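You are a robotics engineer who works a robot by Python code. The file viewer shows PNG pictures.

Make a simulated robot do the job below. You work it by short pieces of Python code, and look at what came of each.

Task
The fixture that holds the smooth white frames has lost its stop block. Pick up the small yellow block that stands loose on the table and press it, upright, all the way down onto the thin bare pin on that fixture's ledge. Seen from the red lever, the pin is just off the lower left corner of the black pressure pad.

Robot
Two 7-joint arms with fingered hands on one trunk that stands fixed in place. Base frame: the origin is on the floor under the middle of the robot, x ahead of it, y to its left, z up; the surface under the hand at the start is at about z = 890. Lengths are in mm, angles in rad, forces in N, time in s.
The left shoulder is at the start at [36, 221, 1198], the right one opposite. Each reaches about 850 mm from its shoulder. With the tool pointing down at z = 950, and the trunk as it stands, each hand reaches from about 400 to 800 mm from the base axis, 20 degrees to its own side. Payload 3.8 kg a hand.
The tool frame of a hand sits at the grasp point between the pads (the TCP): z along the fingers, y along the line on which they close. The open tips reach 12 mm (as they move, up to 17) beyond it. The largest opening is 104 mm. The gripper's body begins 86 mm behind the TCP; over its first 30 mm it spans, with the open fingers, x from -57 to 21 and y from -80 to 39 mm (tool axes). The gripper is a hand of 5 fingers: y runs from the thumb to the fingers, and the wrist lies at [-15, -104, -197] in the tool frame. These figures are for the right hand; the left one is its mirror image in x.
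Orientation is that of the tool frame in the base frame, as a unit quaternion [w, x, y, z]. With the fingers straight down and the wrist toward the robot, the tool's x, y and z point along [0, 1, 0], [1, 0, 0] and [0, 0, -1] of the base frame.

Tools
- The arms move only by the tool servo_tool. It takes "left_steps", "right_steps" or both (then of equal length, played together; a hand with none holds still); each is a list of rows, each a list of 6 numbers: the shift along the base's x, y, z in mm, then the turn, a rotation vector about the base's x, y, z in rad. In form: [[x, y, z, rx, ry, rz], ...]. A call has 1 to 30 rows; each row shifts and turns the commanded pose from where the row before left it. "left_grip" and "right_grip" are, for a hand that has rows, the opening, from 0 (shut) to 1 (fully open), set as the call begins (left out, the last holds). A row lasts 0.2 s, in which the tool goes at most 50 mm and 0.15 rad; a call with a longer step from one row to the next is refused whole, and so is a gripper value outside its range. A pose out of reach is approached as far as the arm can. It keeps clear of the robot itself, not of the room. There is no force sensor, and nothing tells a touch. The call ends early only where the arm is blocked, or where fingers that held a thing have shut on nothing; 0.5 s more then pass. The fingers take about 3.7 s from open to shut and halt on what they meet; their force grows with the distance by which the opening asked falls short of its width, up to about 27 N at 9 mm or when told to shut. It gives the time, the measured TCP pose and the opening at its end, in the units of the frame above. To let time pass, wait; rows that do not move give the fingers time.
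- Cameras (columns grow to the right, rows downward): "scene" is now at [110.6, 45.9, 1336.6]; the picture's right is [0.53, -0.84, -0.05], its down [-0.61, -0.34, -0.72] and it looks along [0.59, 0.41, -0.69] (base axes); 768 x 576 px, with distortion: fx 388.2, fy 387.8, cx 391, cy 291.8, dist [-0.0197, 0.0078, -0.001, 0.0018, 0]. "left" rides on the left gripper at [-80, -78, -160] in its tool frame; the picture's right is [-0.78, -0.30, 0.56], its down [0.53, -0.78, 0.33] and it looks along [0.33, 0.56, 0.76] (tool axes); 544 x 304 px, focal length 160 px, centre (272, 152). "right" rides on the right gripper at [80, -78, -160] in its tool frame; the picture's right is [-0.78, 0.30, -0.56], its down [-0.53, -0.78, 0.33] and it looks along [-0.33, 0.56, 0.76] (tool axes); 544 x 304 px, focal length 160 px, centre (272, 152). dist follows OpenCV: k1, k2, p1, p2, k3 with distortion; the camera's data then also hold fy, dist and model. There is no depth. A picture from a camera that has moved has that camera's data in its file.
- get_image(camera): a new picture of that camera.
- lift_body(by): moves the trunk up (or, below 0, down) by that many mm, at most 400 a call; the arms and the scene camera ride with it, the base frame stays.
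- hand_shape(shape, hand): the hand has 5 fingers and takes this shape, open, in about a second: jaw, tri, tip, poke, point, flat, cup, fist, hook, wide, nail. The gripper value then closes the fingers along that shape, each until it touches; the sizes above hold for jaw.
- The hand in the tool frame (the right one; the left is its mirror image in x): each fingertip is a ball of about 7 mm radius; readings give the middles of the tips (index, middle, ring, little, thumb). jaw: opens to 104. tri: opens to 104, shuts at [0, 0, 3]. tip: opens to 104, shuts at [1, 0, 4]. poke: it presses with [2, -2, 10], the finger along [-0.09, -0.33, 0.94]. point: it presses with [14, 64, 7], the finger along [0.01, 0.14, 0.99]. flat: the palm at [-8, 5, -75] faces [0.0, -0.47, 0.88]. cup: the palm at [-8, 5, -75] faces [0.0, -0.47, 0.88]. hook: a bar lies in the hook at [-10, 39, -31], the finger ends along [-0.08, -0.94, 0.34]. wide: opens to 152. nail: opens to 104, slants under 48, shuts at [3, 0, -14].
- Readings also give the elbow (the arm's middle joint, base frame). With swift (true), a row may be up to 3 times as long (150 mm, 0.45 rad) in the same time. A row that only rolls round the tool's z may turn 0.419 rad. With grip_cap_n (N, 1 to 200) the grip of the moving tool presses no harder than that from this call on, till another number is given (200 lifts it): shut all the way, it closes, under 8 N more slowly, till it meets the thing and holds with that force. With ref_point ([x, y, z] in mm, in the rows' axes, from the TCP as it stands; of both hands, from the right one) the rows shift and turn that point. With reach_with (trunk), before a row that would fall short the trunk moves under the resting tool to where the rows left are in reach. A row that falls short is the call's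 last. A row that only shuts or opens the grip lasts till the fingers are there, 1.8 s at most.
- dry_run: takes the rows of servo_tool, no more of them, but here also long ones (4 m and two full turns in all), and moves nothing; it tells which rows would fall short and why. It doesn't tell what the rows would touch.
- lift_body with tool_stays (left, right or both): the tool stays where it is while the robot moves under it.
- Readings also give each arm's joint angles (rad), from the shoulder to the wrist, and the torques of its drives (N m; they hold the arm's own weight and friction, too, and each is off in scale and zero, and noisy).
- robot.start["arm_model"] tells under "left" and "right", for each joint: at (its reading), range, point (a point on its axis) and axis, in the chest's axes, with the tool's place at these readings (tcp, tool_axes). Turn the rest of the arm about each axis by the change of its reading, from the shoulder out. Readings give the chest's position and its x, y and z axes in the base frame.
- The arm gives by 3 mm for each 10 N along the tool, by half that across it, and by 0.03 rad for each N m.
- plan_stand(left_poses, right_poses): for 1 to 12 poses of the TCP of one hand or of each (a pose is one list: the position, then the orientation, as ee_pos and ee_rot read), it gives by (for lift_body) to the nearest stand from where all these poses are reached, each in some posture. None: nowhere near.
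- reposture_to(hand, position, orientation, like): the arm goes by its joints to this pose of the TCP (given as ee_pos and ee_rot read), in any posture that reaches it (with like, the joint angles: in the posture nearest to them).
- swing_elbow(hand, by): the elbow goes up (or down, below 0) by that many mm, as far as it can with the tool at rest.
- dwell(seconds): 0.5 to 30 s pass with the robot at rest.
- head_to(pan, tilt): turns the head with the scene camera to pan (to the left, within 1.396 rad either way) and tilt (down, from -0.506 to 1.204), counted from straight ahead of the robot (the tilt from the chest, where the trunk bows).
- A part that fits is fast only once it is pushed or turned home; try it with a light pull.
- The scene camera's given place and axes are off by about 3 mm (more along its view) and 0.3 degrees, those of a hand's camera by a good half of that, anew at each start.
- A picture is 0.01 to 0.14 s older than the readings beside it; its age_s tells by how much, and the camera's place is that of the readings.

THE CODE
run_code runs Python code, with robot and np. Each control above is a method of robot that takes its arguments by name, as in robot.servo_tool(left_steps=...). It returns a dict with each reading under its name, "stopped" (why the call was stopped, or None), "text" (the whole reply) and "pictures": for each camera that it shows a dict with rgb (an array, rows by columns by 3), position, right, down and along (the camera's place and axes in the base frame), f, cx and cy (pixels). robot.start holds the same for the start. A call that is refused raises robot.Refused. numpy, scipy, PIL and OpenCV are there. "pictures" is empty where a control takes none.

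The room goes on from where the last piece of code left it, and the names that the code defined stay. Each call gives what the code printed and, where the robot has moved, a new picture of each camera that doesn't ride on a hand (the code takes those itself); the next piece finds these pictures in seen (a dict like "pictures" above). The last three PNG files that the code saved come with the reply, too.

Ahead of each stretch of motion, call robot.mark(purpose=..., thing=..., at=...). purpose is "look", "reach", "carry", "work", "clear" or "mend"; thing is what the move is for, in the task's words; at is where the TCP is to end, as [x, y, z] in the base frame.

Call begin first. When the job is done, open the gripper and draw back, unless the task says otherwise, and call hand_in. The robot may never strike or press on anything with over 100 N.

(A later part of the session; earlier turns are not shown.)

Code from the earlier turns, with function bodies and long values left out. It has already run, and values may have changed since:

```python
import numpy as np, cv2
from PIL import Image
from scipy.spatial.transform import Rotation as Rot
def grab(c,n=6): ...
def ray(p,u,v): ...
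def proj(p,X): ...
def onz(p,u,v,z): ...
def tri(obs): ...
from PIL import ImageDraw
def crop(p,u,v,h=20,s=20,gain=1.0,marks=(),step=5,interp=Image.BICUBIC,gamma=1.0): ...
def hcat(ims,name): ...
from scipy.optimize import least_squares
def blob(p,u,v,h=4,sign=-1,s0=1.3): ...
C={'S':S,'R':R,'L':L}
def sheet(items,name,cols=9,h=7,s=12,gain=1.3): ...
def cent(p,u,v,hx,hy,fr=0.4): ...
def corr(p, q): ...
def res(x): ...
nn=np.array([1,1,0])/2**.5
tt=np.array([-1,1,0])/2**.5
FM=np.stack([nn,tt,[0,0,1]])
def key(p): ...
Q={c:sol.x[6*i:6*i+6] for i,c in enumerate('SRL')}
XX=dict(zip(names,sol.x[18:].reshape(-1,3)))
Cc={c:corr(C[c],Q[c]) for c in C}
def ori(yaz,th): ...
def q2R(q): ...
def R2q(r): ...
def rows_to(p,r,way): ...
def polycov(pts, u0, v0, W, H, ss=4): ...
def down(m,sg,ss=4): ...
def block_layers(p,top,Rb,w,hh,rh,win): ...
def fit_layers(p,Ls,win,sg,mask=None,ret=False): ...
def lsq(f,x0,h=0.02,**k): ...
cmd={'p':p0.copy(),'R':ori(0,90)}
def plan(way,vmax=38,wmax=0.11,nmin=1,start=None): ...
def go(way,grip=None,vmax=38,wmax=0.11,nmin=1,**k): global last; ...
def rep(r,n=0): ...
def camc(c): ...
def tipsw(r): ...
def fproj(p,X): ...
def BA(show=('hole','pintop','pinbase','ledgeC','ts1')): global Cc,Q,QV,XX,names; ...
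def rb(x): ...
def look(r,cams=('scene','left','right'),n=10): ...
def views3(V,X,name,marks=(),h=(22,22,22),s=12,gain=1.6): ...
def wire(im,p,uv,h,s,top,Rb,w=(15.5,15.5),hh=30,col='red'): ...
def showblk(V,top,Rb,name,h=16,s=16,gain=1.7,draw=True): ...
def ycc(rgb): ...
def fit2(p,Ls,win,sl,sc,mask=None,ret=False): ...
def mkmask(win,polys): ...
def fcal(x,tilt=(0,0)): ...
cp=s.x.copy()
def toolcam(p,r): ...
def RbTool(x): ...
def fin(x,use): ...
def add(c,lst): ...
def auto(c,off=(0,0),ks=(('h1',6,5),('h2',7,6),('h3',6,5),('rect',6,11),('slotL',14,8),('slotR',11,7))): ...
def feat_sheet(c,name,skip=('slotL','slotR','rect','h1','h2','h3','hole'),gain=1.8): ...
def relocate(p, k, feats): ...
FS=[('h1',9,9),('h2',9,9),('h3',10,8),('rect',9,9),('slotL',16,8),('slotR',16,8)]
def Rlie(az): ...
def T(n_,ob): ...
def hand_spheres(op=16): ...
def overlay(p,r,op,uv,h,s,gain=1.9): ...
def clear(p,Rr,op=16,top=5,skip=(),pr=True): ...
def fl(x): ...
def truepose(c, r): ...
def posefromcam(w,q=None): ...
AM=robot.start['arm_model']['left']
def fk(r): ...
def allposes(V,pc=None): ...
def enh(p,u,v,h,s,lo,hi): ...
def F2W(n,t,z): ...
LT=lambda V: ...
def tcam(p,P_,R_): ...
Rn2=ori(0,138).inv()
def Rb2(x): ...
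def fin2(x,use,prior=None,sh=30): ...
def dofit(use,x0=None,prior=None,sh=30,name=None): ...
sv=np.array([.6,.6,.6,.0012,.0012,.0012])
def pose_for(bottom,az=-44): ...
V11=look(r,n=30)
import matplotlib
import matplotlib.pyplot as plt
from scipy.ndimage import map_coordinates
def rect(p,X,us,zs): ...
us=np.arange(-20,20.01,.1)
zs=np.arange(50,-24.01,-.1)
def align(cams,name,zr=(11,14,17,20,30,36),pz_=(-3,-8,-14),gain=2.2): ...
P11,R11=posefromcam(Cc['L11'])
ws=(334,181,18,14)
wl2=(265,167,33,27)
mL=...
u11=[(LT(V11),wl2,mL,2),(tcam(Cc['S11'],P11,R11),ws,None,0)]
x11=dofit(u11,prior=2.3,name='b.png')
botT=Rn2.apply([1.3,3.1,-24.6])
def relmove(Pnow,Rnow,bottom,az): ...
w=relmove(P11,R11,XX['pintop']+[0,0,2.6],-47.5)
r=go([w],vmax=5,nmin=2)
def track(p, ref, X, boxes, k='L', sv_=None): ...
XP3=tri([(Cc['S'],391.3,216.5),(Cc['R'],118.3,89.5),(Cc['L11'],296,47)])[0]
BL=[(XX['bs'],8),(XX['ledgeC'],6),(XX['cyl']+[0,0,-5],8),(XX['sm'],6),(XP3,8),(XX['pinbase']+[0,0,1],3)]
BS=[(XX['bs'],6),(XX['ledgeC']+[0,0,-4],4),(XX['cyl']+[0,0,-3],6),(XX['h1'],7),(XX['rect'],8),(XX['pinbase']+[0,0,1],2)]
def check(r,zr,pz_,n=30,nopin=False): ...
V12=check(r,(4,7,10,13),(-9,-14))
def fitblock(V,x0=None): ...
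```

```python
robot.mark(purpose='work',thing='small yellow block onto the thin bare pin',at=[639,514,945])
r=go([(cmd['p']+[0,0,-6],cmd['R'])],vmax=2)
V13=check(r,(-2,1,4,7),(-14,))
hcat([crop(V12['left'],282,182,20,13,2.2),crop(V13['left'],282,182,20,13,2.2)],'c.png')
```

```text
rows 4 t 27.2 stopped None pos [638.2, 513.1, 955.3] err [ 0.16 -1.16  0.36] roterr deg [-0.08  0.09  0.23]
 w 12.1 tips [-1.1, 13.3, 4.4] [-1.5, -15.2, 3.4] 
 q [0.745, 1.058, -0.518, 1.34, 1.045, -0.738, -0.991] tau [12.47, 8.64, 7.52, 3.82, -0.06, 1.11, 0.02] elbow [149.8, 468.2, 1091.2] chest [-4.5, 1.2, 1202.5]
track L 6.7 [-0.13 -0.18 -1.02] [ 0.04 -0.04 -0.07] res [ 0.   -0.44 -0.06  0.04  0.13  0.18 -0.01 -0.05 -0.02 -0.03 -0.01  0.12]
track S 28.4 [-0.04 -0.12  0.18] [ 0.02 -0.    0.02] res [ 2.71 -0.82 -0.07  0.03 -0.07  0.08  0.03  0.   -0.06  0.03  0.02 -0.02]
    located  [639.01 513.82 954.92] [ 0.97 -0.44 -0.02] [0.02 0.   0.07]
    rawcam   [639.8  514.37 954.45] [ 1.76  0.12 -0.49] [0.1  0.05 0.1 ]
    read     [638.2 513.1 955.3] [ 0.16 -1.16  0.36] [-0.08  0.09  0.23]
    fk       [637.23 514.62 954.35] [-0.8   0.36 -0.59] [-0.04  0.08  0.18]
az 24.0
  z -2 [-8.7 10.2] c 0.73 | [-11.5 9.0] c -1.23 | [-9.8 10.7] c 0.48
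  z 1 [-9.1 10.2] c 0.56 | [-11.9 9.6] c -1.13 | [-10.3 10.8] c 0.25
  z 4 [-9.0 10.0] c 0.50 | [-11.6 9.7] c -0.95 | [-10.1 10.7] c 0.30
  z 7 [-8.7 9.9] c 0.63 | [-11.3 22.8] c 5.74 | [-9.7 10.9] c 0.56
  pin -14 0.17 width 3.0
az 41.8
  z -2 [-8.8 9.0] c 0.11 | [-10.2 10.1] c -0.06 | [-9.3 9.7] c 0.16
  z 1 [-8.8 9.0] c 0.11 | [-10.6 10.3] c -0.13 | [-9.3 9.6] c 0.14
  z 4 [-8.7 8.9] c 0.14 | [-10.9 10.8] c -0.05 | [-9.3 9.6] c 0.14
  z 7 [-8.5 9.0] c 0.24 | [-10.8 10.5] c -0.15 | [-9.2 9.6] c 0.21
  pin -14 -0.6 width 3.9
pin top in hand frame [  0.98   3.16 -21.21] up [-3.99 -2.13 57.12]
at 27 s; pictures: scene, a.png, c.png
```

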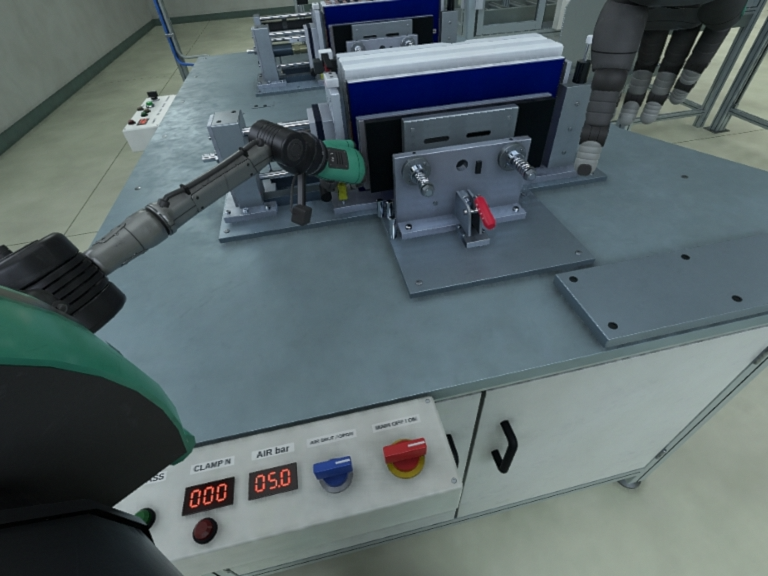

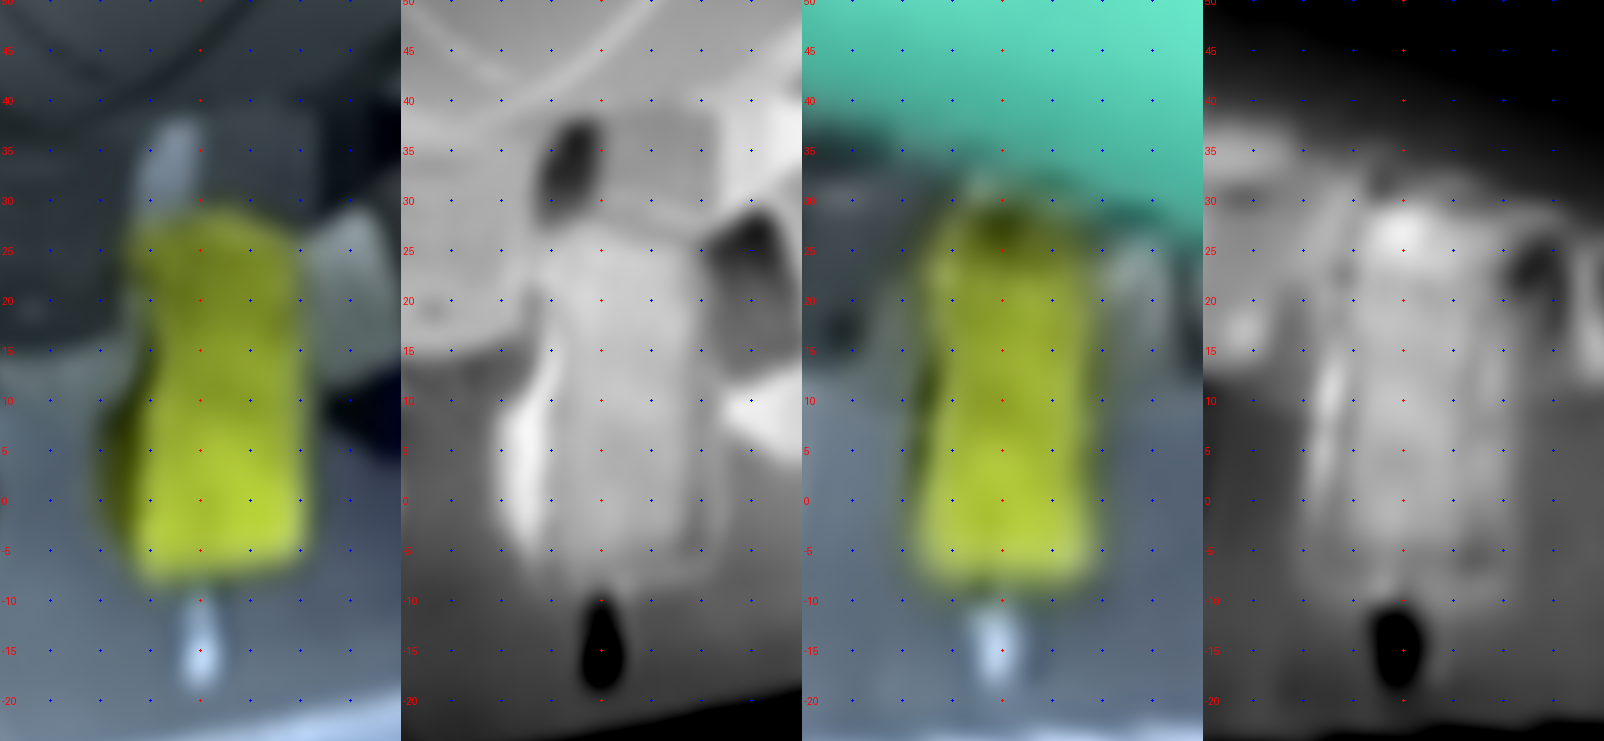

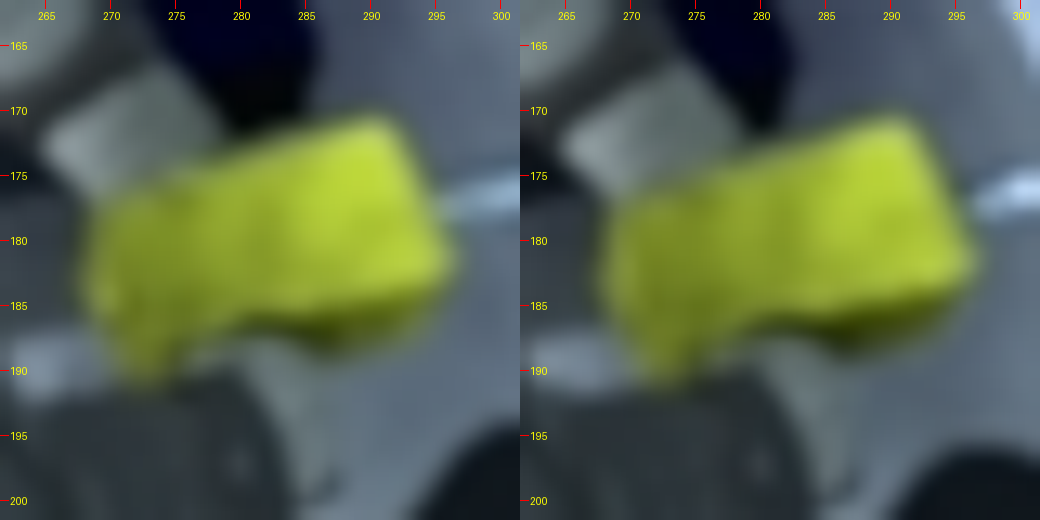

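```python
for dz in(-8,-10,-12,-13.5):print(dz,clear(V13['P']+[0,0,dz],V13['R'],16,3))
r=go([(cmd['p']+[0,0,-8.5],cmd['R'])],vmax=2.5)
V14=check(r,(-10,-7,-4,-1),(),nopin=True)
hcat([crop(V13['left'],286,184,24,13,2.2),crop(V14['left'],286,184,24,13,2.2)],'c.png')
```

```text
-8 [(0.9, 'stud', 'thumb'), (6.6, 'padback', 'ring'), (7.6, 'whitebar', 'index')]
-10 [(0.1, 'stud', 'thumb'), (6.6, 'padback', 'ring'), (8.1, 'padback', 'middle')]
-12 [(-0.7, 'stud', 'thumb'), (6.6, 'padback', 'ring'), (8.1, 'padback', 'middle')]
-13.5 [(-1.1, 'stud', 'thumb'), (6.6, 'padback', 'ring'), (8.1, 'padback', 'middle')]
rows 5 t 28.6 stopped None pos [638.4, 514.9, 947.3] err [0.36 0.64 0.86] roterr deg [ 0.07 -0.07 -0.01]
 w 11.8 tips [-1.1, 13.3, 4.4] [-0.7, -15.4, 3.6] 
 q [0.738, 1.051, -0.522, 1.326, 1.047, -0.721, -1.002] tau [12.24, 8.44, 7.1, 2.63, -0.19, 0.82, -0.06] elbow [153.6, 468.8, 1087.6] chest [-4.5, 0.8, 1202.5]
track L 13.5 [-1.43 -0.12 -0.37] [ 0.03 -0.24 -0.04] res [ 0.59 -0.39 -0.15  0.2  -0.14  0.07 -0.01 -0.09  0.02  0.03]
track S 10.3 [-0.04 -0.14  0.25] [ 0.02 -0.01  0.04] res [ 0.87 -0.45 -0.04 -0.02 -0.09  0.1   0.02 -0.01 -0.04  0.06]
    located  [639.66 514.65 948.  ] [1.62 0.39 1.55] [ 0.16 -0.33  0.04]
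    rawcam   [639.15 515.26 945.89] [ 1.11  1.01 -0.55] [ 0.18 -0.09  0.1 ]
    read     [638.4 514.9 947.3] [0.36 0.64 0.86] [ 0.07 -0.07 -0.01]
    fk       [637.84 515.34 946.88] [-0.2   1.08  0.44] [0.05 0.07 0.09]
az 23.8
  z -10 [-8.1 10.2] c 1.03 | [-12.4 9.2] c -1.59 | [-9.0 10.7] c 0.82
  z -7 [-8.7 10.2] c 0.78 | [-13.0 9.7] c -1.66 | [-10.1 10.8] c 0.36
  z -4 [-8.8 10.0] c 0.61 | [-12.7 9.8] c -1.44 | [-10.2 10.6] c 0.22
  z -1 [-8.6 9.9] c 0.64 | [-12.2 9.9] c -1.15 | [-9.9 10.5] c 0.29
az 41.8
  z -10 [-9.2 9.3] c 0.01 | [-11.3 10.2] c -0.55 | [-9.9 9.9] c -0.01
  z -7 [-9.2 9.2] c 0.02 | [-10.4 9.6] c -0.42 | [-9.8 9.8] c -0.01
  z -4 [-9.1 9.1] c 0.03 | [-10.1 10.0] c -0.09 | [-9.7 9.7] c 0.02
  z -1 [-8.9 9.0] c 0.08 | [-10.1 10.1] c -0.03 | [-9.4 9.6] c 0.08
pin top in hand frame [  0.56   1.77 -14.35] up [-3.84 -1.8  57.14]
at 29 s; pictures: scene, a.png, c.png
```

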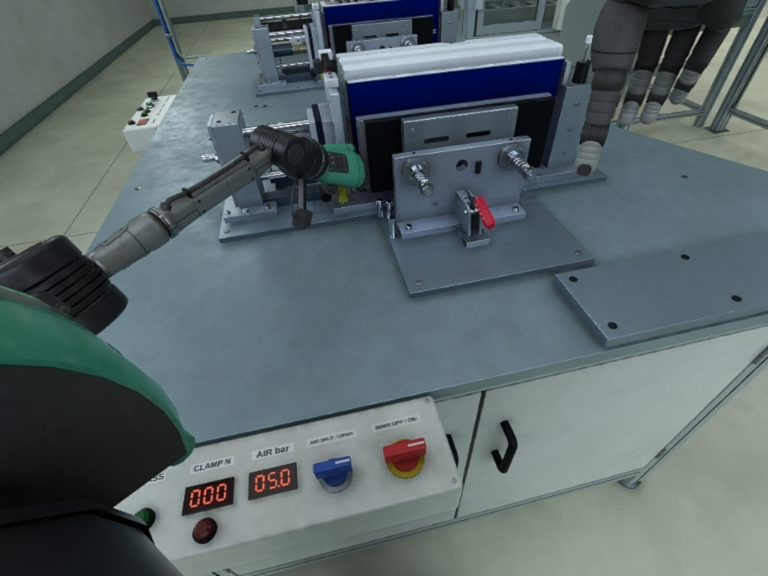

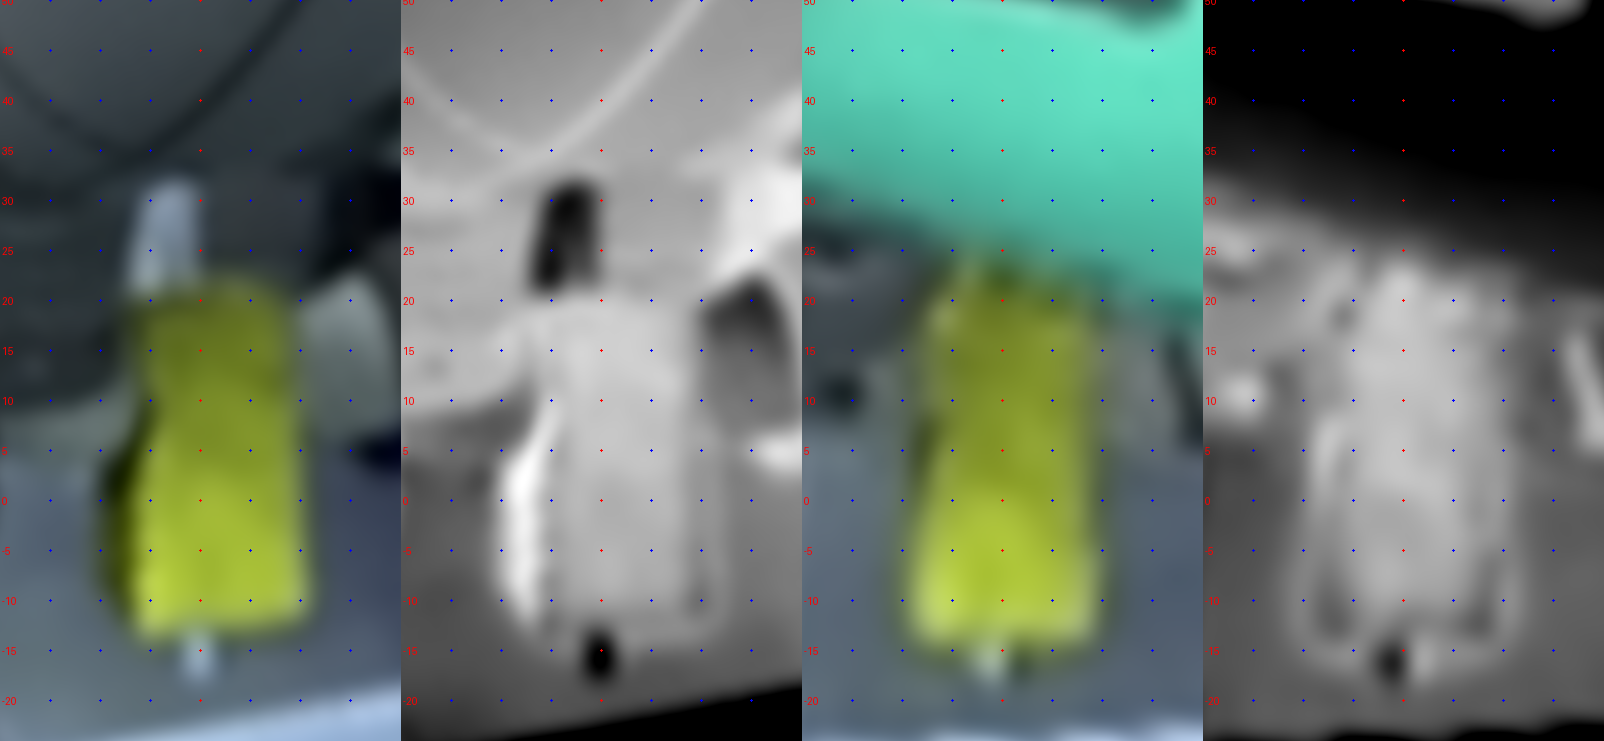

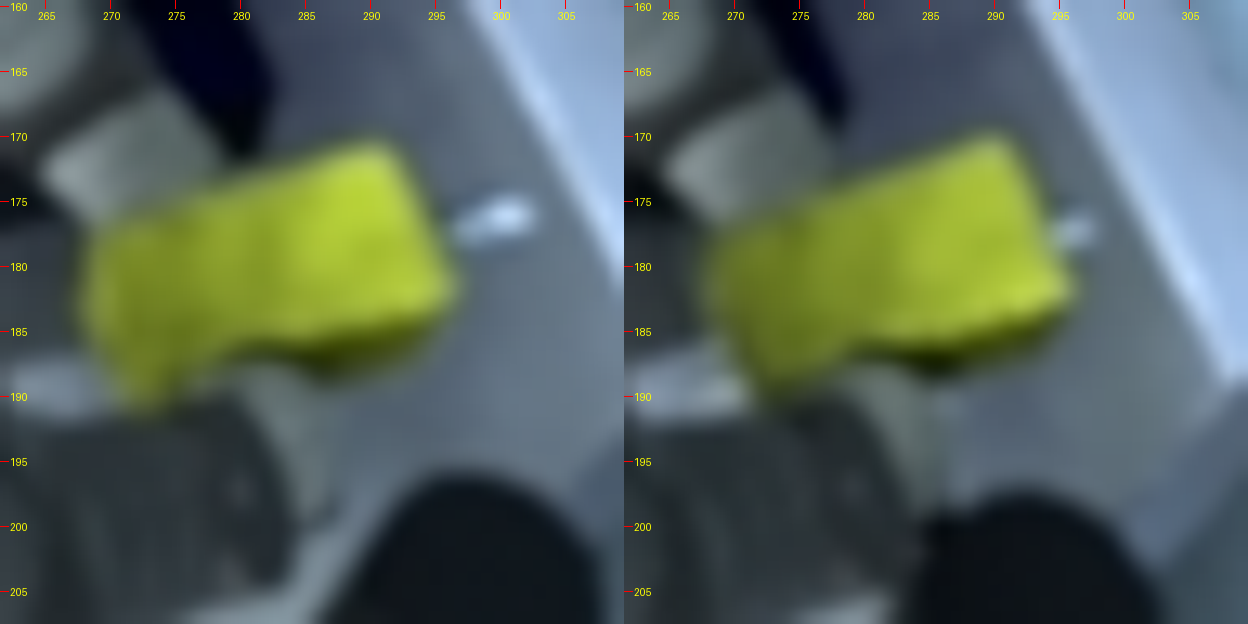

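```python
robot.mark(purpose='reach',thing='top of the small yellow block',at=[639,514,969])
P_=cmd['p'].copy();Rr=cmd['R']
pts_=[P_-tt*.3+[0,0,.6],P_-tt*.7+[0,0,1.3],P_-tt*1.0+[0,0,2.2],P_-tt*1.0+[0,0,6],P_-tt*.8+[0,0,13],P_-tt*.5+[0,0,19.5],P_+[0,0,23]]
r=robot.servo_tool(left_steps=rows_to(P_,Rr,[(p,Rr) for p in pts_]),left_grip=0.2);cmd['p']=pts_[-1];last=r;rep(r,7)
V15=check(r,(-10,-7,-4,-1,10,15),(),nopin=True)
hcat([crop(V15['scene'],342,190,24,13,2.2),crop(V15['left'],292,184,30,11,2.2)],'c.png')
print(robot.get_image(camera='left').keys())
```

```text
rows 7 t 31.3 stopped None pos [638.4, 513.7, 968.3] err [ 0.36 -0.56 -1.14] roterr deg [ 0.07 -0.07 -0.01]
 w 21.8 tips [0.1, 17.3, 4.0] [-0.9, -19.1, 3.0] 
 q [0.766, 1.066, -0.511, 1.349, 1.054, -0.768, -0.995] tau [13.05, 7.32, 7.1, 3.22, 0.02, 1.02, -0.05] elbow [150.9, 468.1, 1096.8] chest [-4.5, 1.3, 1202.5]
track L 8.0 [-0.94  0.35  0.51] [ 0.01 -0.03 -0.15] res [ 0.1  -0.09 -0.15  0.32  0.05 -0.03  0.03 -0.24 -0.1   0.13]
track S 46.9 [ 0.01 -0.03 -0.14] [ 0.01 -0.01 -0.01] res [-1.6   4.15  0.06 -0.14  0.06 -0.02 -0.02 -0.01  0.03 -0.  ]
    located  [639.05 515.1  969.91] [1.02 0.84 0.46] [ 0.01 -0.08  0.13]
    rawcam   [638.28 514.84 969.16] [ 0.24  0.58 -0.28] [ 0.16 -0.03  0.1 ]
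    read     [638.4 513.7 968.3] [ 0.36 -0.56 -1.14] [ 0.07 -0.07 -0.01]
    fk       [637.65 515.58 968.92] [-0.39  1.32 -0.53] [-0.03  0.04  0.1 ]
az 23.7
  z -10 [-9.6 10.6] c 0.51 | [-10.4 10.9] c 0.23 | [-10.0 11.2] c 0.60
  z -7 [-9.6 10.7] c 0.56 | [-10.3 10.7] c 0.19 | [-10.1 11.2] c 0.55
  z -4 [-9.8 10.9] c 0.58 | [-10.2 10.0] c -0.09 | [-10.2 11.2] c 0.53
  z -1 [-10.0 10.9] c 0.46 | [-9.9 10.5] c 0.30 | [-10.1 11.4] c 0.64
  z 10 [-9.5 10.9] c 0.68 | [-10.0 13.8] c 1.88 | [-9.9 11.8] c 0.96
  z 15 [-9.6 8.8] c -0.37 | [-9.7 12.3] c 1.29 | [-9.7 9.8] c 0.07
az 41.8
  z -10 [-9.3 9.3] c -0.00 | [-9.5 10.2] c 0.39 | [-9.8 9.9] c 0.07
  z -7 [-9.3 9.3] c 0.02 | [-9.7 10.0] c 0.15 | [-9.8 9.9] c 0.05
  z -4 [-9.2 9.4] c 0.10 | [-10.0 10.2] c 0.14 | [-9.7 10.0] c 0.15
  z -1 [-9.0 9.3] c 0.17 | [-9.9 10.4] c 0.29 | [-9.4 10.0] c 0.27
  z 10 [-8.8 9.1] c 0.12 | [-10.9 9.1] c -0.91 | [-9.4 9.6] c 0.06
  z 15 [-9.2 8.6] c -0.28 | [-9.8 8.2] c -0.79 | [-9.5 8.8] c -0.34
pin top in hand frame [  2.83   2.72 -36.13] up [-3.92 -2.08 57.13]
dict_keys(['stopped', 'text', 'taken', 'pictures'])
at 31 s; pictures: scene, a.png, c.png
```

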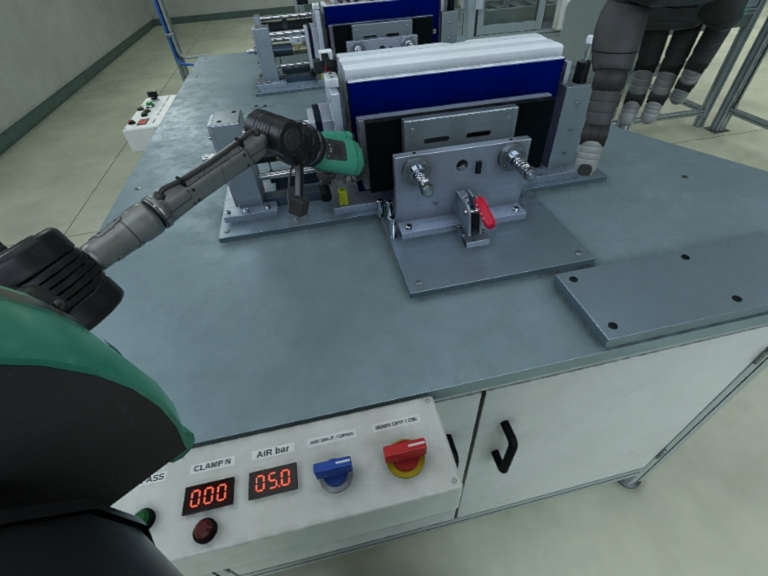

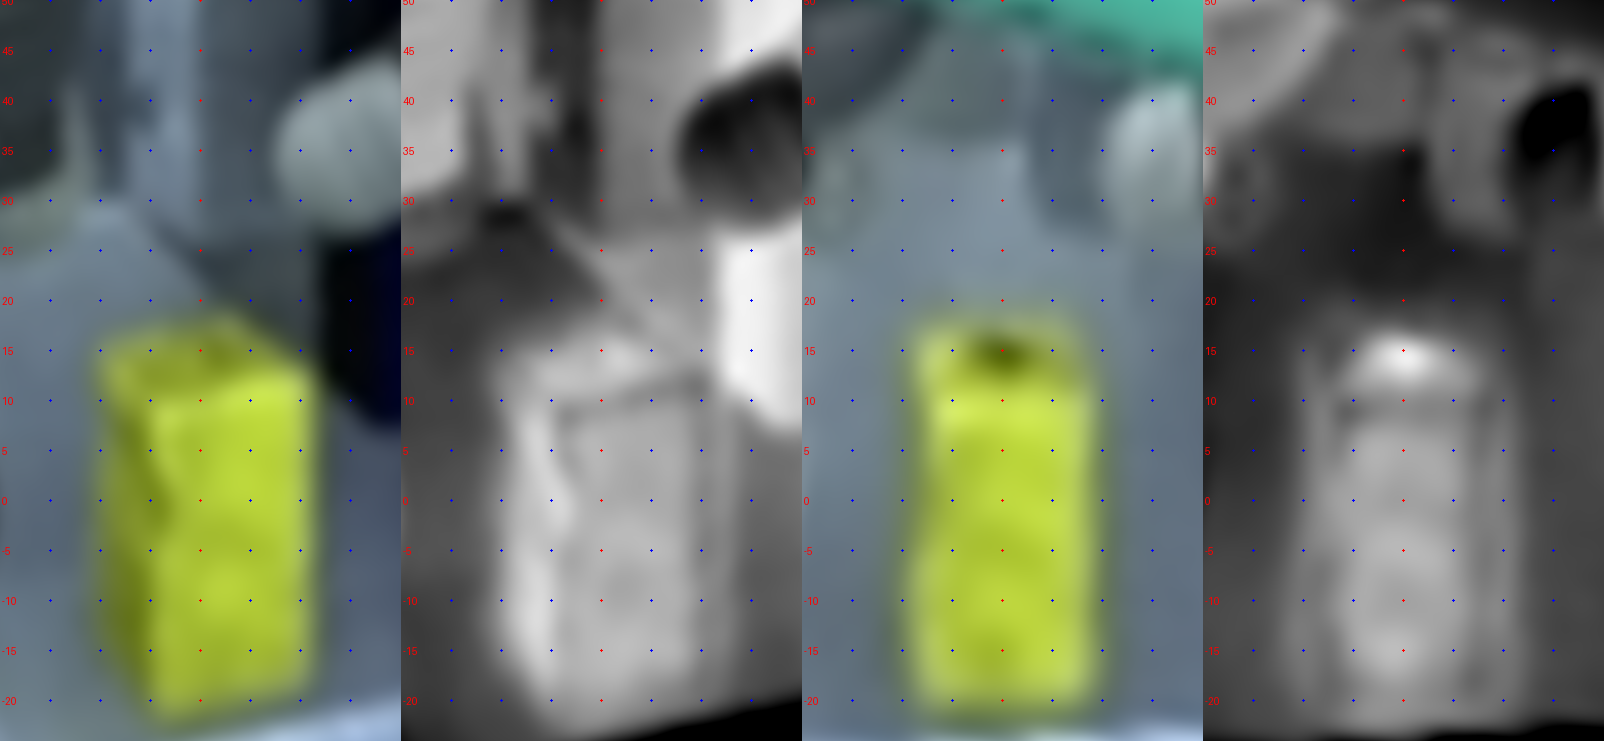

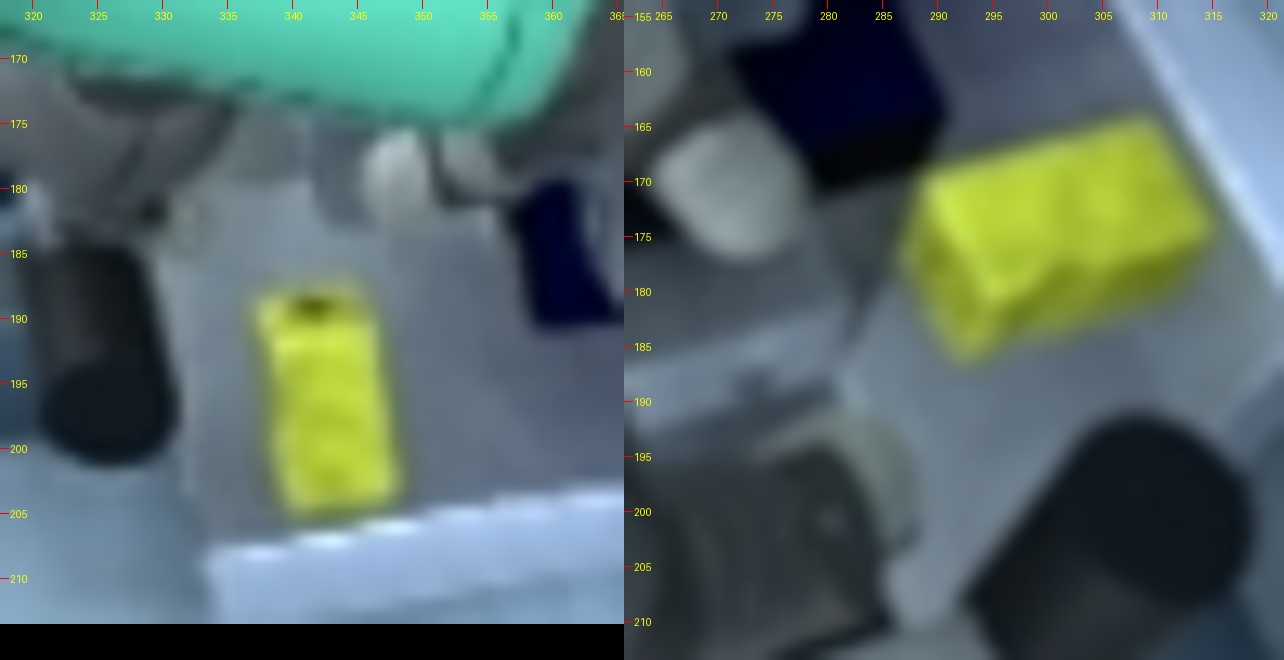

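```python
def seat(V,x0=(0,0,14,-46),zcut=None):
    use=[]
    for p,i in[(V['Lc'],2),(V['Sc'],0)]:
        c=fproj(p,XX['pintop']+[0,0,-2])[0];h=(17,13) if i==2 else(8,11)
        w=(int(c[0])-h[0],int(c[1])-h[1],2*h[0]+1,2*h[1]+1)
        e=np.cross(XX['pintop']-p['position'],[0,0,1]);e/=np.linalg.norm(e)
        zc=6 if zcut is None else zcut
        polys=[[fproj(p,XX['pintop']+e*a+[0,0,b])[0] for a,b in[(-40,zc),(40,zc),(40,60),(-40,60)]],
          [fproj(p,XX['ledgeC']+nn*3+tt*a+[0,0,b])[0] for a,b in[(20,0),(-70,0),(-70,-30),(20,-30)]]]
        use.append((p,w,mkmask(w,polys),i))
    for p,w,m,i in use:
        e=np.cross(XX['pintop']-p['position'],[0,0,1]);e/=np.linalg.norm(e)
        s=lsq(lambda x:fit2(p,block_layers(p,XX['pinbase']+e*x[0]+[0,0,x[1]+30],Rot.from_euler('z',x[2],degrees=True),(15.8,15.8),30,2.6,w),w,cp[7+2*i],cp[8+2*i],m),[0,1,-46])
        print('seat cam',i,'lateral, gap, yaw',s.x,np.sqrt(np.mean(s.fun**2)).round(2))
seat(V15)
def Jac(r):
    Rr=Rot.identity();t=np.zeros(3);ax=[];pt_=[]
    for i in range(7):
        pt=np.array(AM['point'][i]);ax.append(Rr.apply(AM['axis'][i]));pt_.append(t+Rr.apply(pt))
        Ri=Rot.from_rotvec(np.array(AM['axis'][i])*(r['left_joint angles'][i]-AM['at'][i]));t=t+Rr.apply(pt-Ri.apply(pt));Rr=Rr*Ri
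    tcp=t+Rr.apply(AM['tcp']);Ch=np.array(r['chest axes']).T
    return np.array([Ch@np.cross(a,tcp-p)/1000 for a,p in zip(ax,pt_)])
tau0=np.mean([V['r']['left_joint torques'] for V in(V12,V13,V15)],0)
def force(r):
    J=Jac(r);w=1/np.array([.5,.5,.3,.35,.1,.12,.06]);d=tau0-np.array(r['left_joint torques'])
    F=np.linalg.lstsq(J*w[:,None],d*w,rcond=None)[0];print('force on hand (n,t,z)',FM@F);return F
force(V14['r'])
robot.mark(purpose='work',thing='small yellow block onto the thin bare pin',at=[640,514,956])
Rpress=Rot.from_rotvec(-np.radians(3.2)*nn)*cmd['R']
print(clear(V15['P']-tt*1.4-[0,0,14],Rot.from_rotvec(-np.radians(3.2)*nn)*V15['R'],0,4))
r=go([(cmd['p']-tt*1.4-nn*0.6+[0,0,-9],Rpress)],grip=0.0,nmin=6,grip_cap_n=12);force(r)
V16=check(r,(),(),nopin=True);seat(V16)
```

```text
seat cam 2 lateral, gap, yaw [  0.09   1.31 -42.72] 1.46
seat cam 0 lateral, gap, yaw [ -0.39   0.82 -38.59] 1.29
force on hand (n,t,z) [-0.82 -0.94  1.02]
[(4.2, 'whitebar', 'index'), (7.9, 'padback', 'middle'), (8.0, 'padback', 'ring'), (8.0, 'whitebar', 'thumb')]
rows 6 t 33.3 stopped None pos [637.8, 512.9, 959.5] err [-0.8   0.06 -0.94] roterr deg [0.1  0.01 0.13]
 w 0.1 tips [-2.9, 5.3, 4.6] [1.1, -6.3, 3.3] 
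 q [0.716, 1.073, -0.49, 1.353, 1.089, -0.695, -0.993] tau [12.62, 8.81, 7.51, 3.76, -0.02, 1.09, 0.0] elbow [144.4, 472.0, 1090.4] chest [-4.5, 1.2, 1202.5]
force on hand (n,t,z) [ 0.89 -0.63 -0.87]
track L 6.2 [-0.16  0.18 -0.38] [ 0.01 -0.11 -0.06] res [ 0.07 -0.09 -0.42  0.01  0.02  0.21 -0.12 -0.02  0.09  0.01]
track S 33.6 [-0.03 -0.11  0.19] [0.01 0.   0.02] res [ 3.14 -1.03 -0.04  0.02 -0.08  0.08  0.02  0.   -0.04  0.02]
    located  [639.68 513.57 960.33] [ 1.07  0.72 -0.12] [ 0.11 -0.01  0.12]
    rawcam   [639.89 513.54 959.74] [ 1.29  0.69 -0.71] [0.15 0.11 0.13]
    read     [637.8 512.9 959.5] [-0.8   0.06 -0.94] [0.1  0.01 0.13]
    fk       [638.14 513.98 961.06] [-0.46  1.14  0.62] [ 0.02 -0.08  0.16]
az 23.3
az 41.8
pin top in hand frame [ -0.77   3.09 -26.65] up [-0.84 -2.14 57.25]
seat cam 2 lateral, gap, yaw [  0.41   1.36 -42.68] 2.11
seat cam 0 lateral, gap, yaw [  0.86   1.47 -47.43] 1.57
at 33 s; pictures: scene, a.png
```

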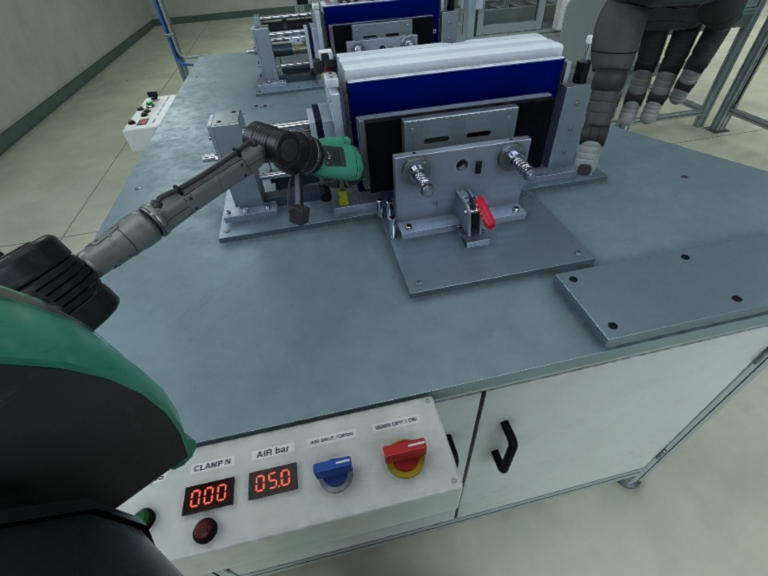

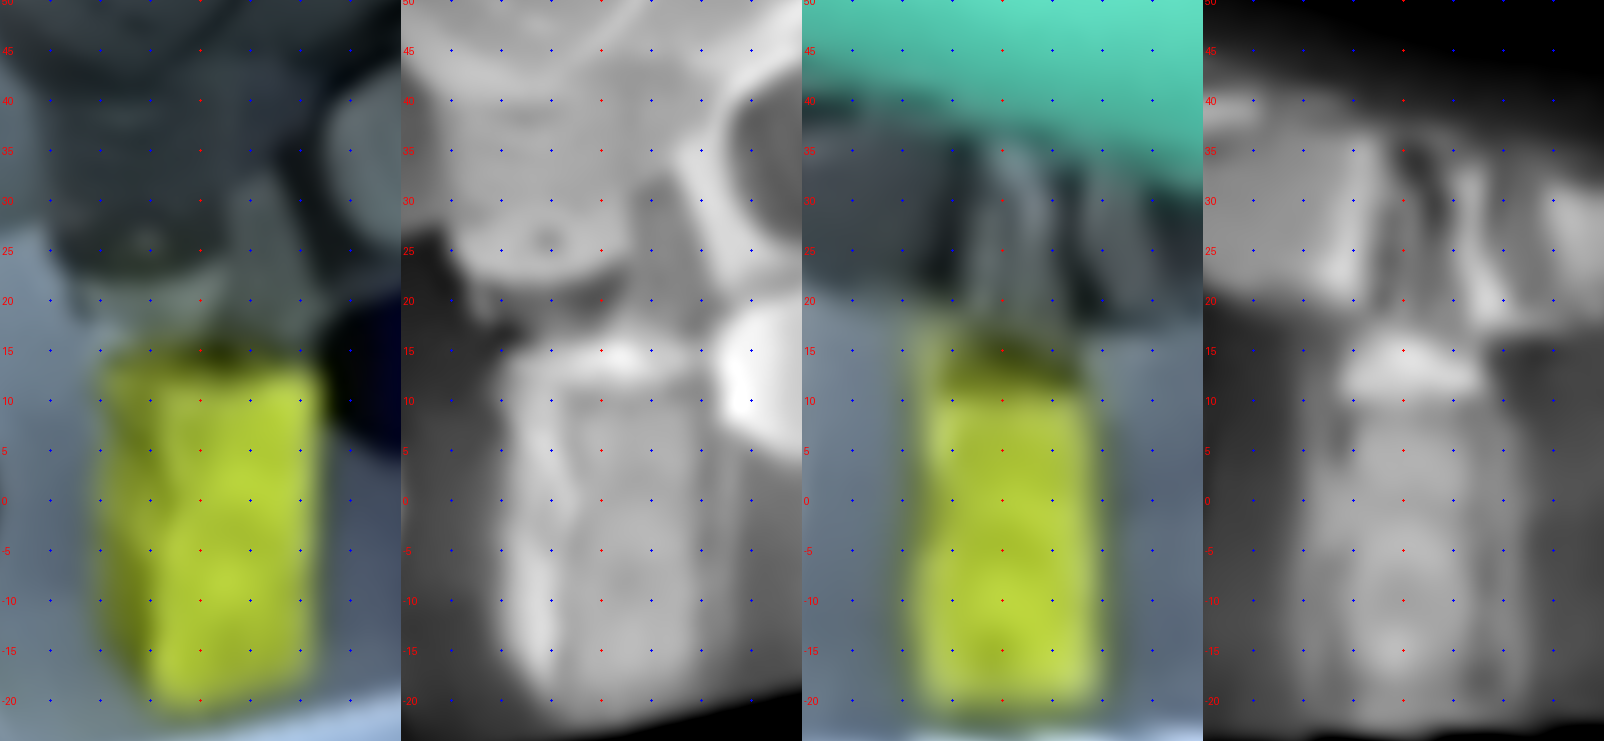

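```python
tau0=np.mean([V['r']['left_joint torques'] for V in(V12,V13,V15,V16)],0)
BS=BS[1:]
r=go([(cmd['p']+[0,0,-8],cmd['R'])],vmax=2.5);force(r)
V17=check(r,(),(),nopin=True);seat(V17)
```

```text
rows 4 t 34.6 stopped None pos [638.5, 512.3, 956.5] err [-0.1  -0.54  4.06] roterr deg [ 0.16 -0.52  0.19]
 w 0.1 tips [-1.7, 3.5, 3.7] [2.8, -4.7, 3.6] 
 q [0.705, 1.07, -0.49, 1.353, 1.084, -0.679, -0.993] tau [9.53, 7.95, 5.14, 2.21, 0.21, 0.13, 0.09] elbow [144.1, 471.7, 1089.5] chest [-4.3, -0.7, 1202.9]
force on hand (n,t,z) [ 1.16 -1.17  4.48]
track L 8.4 [-0.72  1.85  0.43] [ 0.02 -0.2   0.  ] res [-0.01 -0.21 -0.1   0.13  0.06  0.23 -0.03 -0.03  0.04 -0.01]
track S 0.3 [ 0.02 -0.12  0.12] [ 0.01 -0.01  0.  ] res [-0.02  0.04  0.01 -0.04 -0.02 -0.03  0.03  0.03]
    located  [639.82 512.85 959.06] [1.22 0.01 6.62] [ 0.2  -0.75  0.08]
    rawcam   [639.22 511.17 957.57] [ 0.61 -1.68  5.13] [ 0.18 -0.55  0.13]
    read     [638.5 512.3 956.5] [-0.1  -0.54  4.06] [ 0.16 -0.52  0.19]
    fk       [638.82 511.15 957.61] [ 0.22 -1.7   5.17] [ 0.17 -0.42  0.04]
az 23.4
az 41.8
pin top in hand frame [ -1.6    3.2  -25.41] up [-0.37 -1.56 57.28]
seat cam 2 lateral, gap, yaw [  0.22   1.59 -42.42] 1.96
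seat cam 0 lateral, gap, yaw [ -0.54   1.   -37.67] 1.57
at 35 s; pictures: scene, a.png
```

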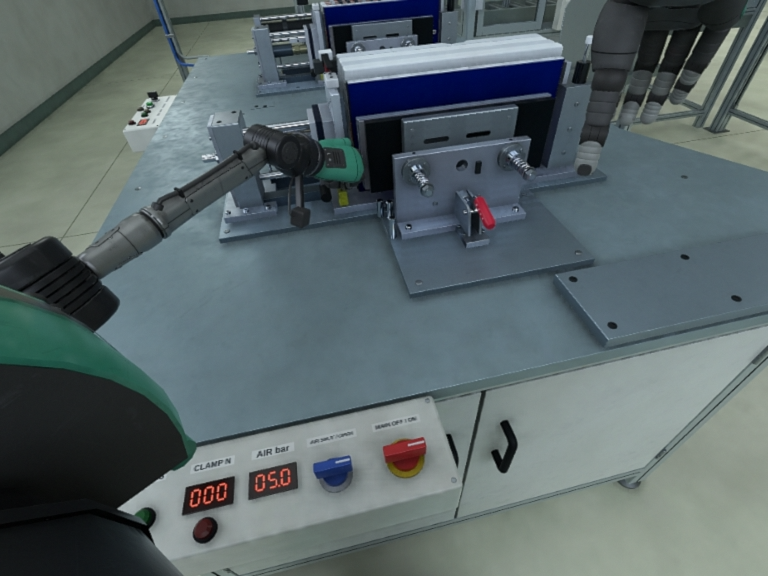

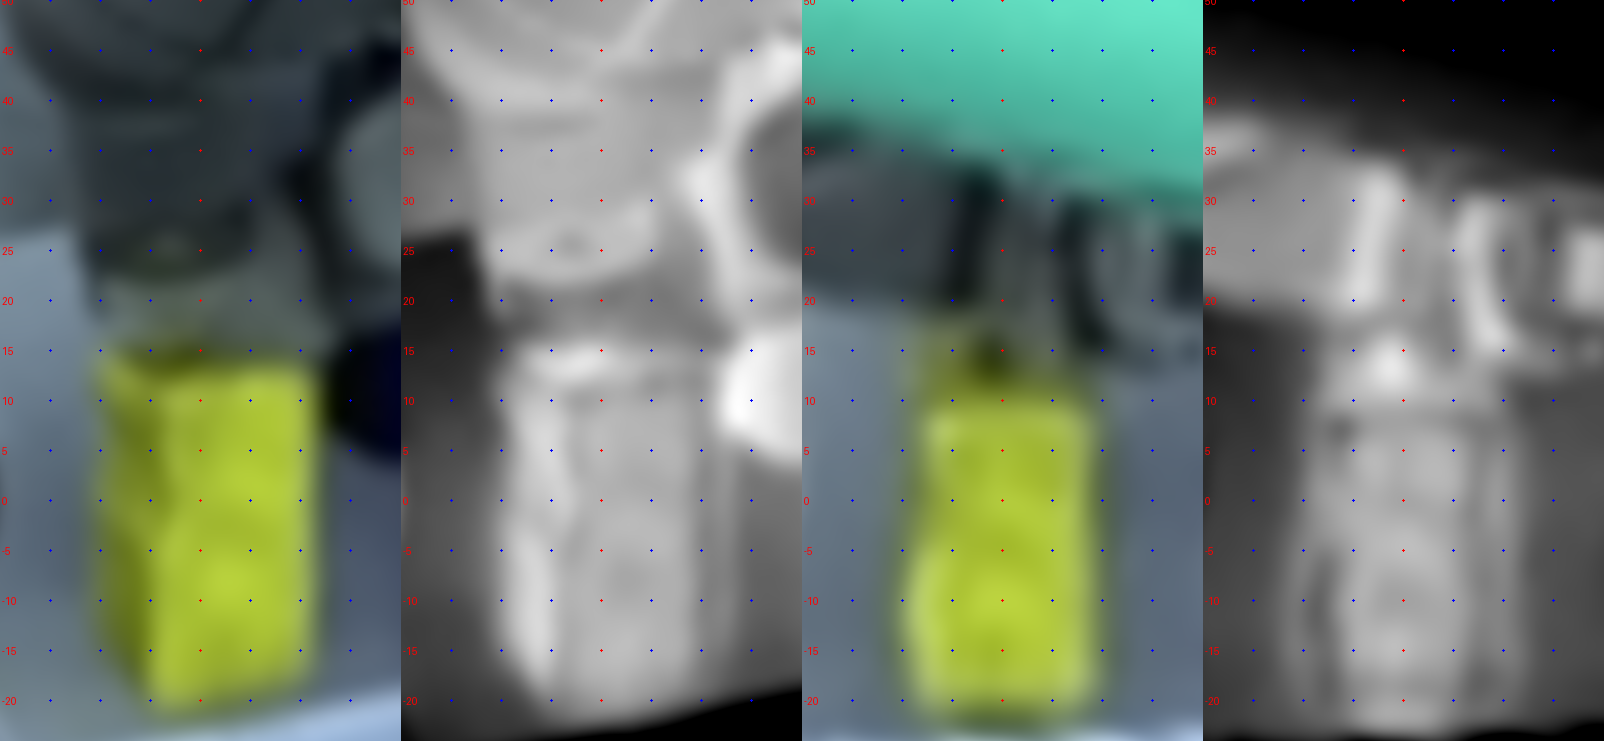

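```python
r=go([(cmd['p']+tt*2.5+[0,0,-10],cmd['R'])],vmax=3);force(r)
V18=check(r,(),(),nopin=True);seat(V18)
```

```text
rows 5 t 36.4 stopped None pos [640.6, 511.3, 957.7] err [ 3.76 -3.31 15.26] roterr deg [ 0.14 -1.55 -0.03]
 w 0.1 tips [-4.9, 1.6, 4.4] [5.2, -2.2, 0.9] 
 q [0.696, 1.07, -0.485, 1.351, 1.086, -0.656, -0.997] tau [-0.56, 5.95, -1.46, -2.23, 0.35, -2.78, 0.29] elbow [146.1, 470.9, 1088.3] chest [-5.7, -3.5, 1202.2]
force on hand (n,t,z) [ 1.21 -4.41 19.66]
track L 4.6 [ 0.21  0.64 -0.56] [-0.01 -0.03  0.  ] res [ 0.15 -0.11 -0.07  0.03 -0.23  0.24  0.01 -0.05  0.04  0.02]
track S 3.0 [-0.02 -0.09  0.18] [0.02 0.   0.01] res [ 0.4   0.02 -0.08 -0.06  0.    0.01 -0.05  0.02]
    located  [640.15 511.57 958.65] [ 3.31 -3.04 16.21] [ 0.19 -1.57 -0.02]
    rawcam   [640.81 510.99 958.49] [ 3.97 -3.62 16.05] [ 0.18 -1.54 -0.02]
    read     [640.6 511.3 957.7] [ 3.76 -3.31 15.26] [ 0.14 -1.55 -0.03]
    fk       [639.38 509.91 958.78] [ 2.54 -4.71 16.33] [ 0.22 -1.49  0.05]
az 23.6
az 41.8
pin top in hand frame [ -2.99   3.65 -24.99] up [ 0.24 -1.01 57.29]
seat cam 2 lateral, gap, yaw [ -0.2    1.74 -43.49] 1.66
seat cam 0 lateral, gap, yaw [  0.36   1.84 -47.53] 1.54
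at 36 s; pictures: scene, a.png
```

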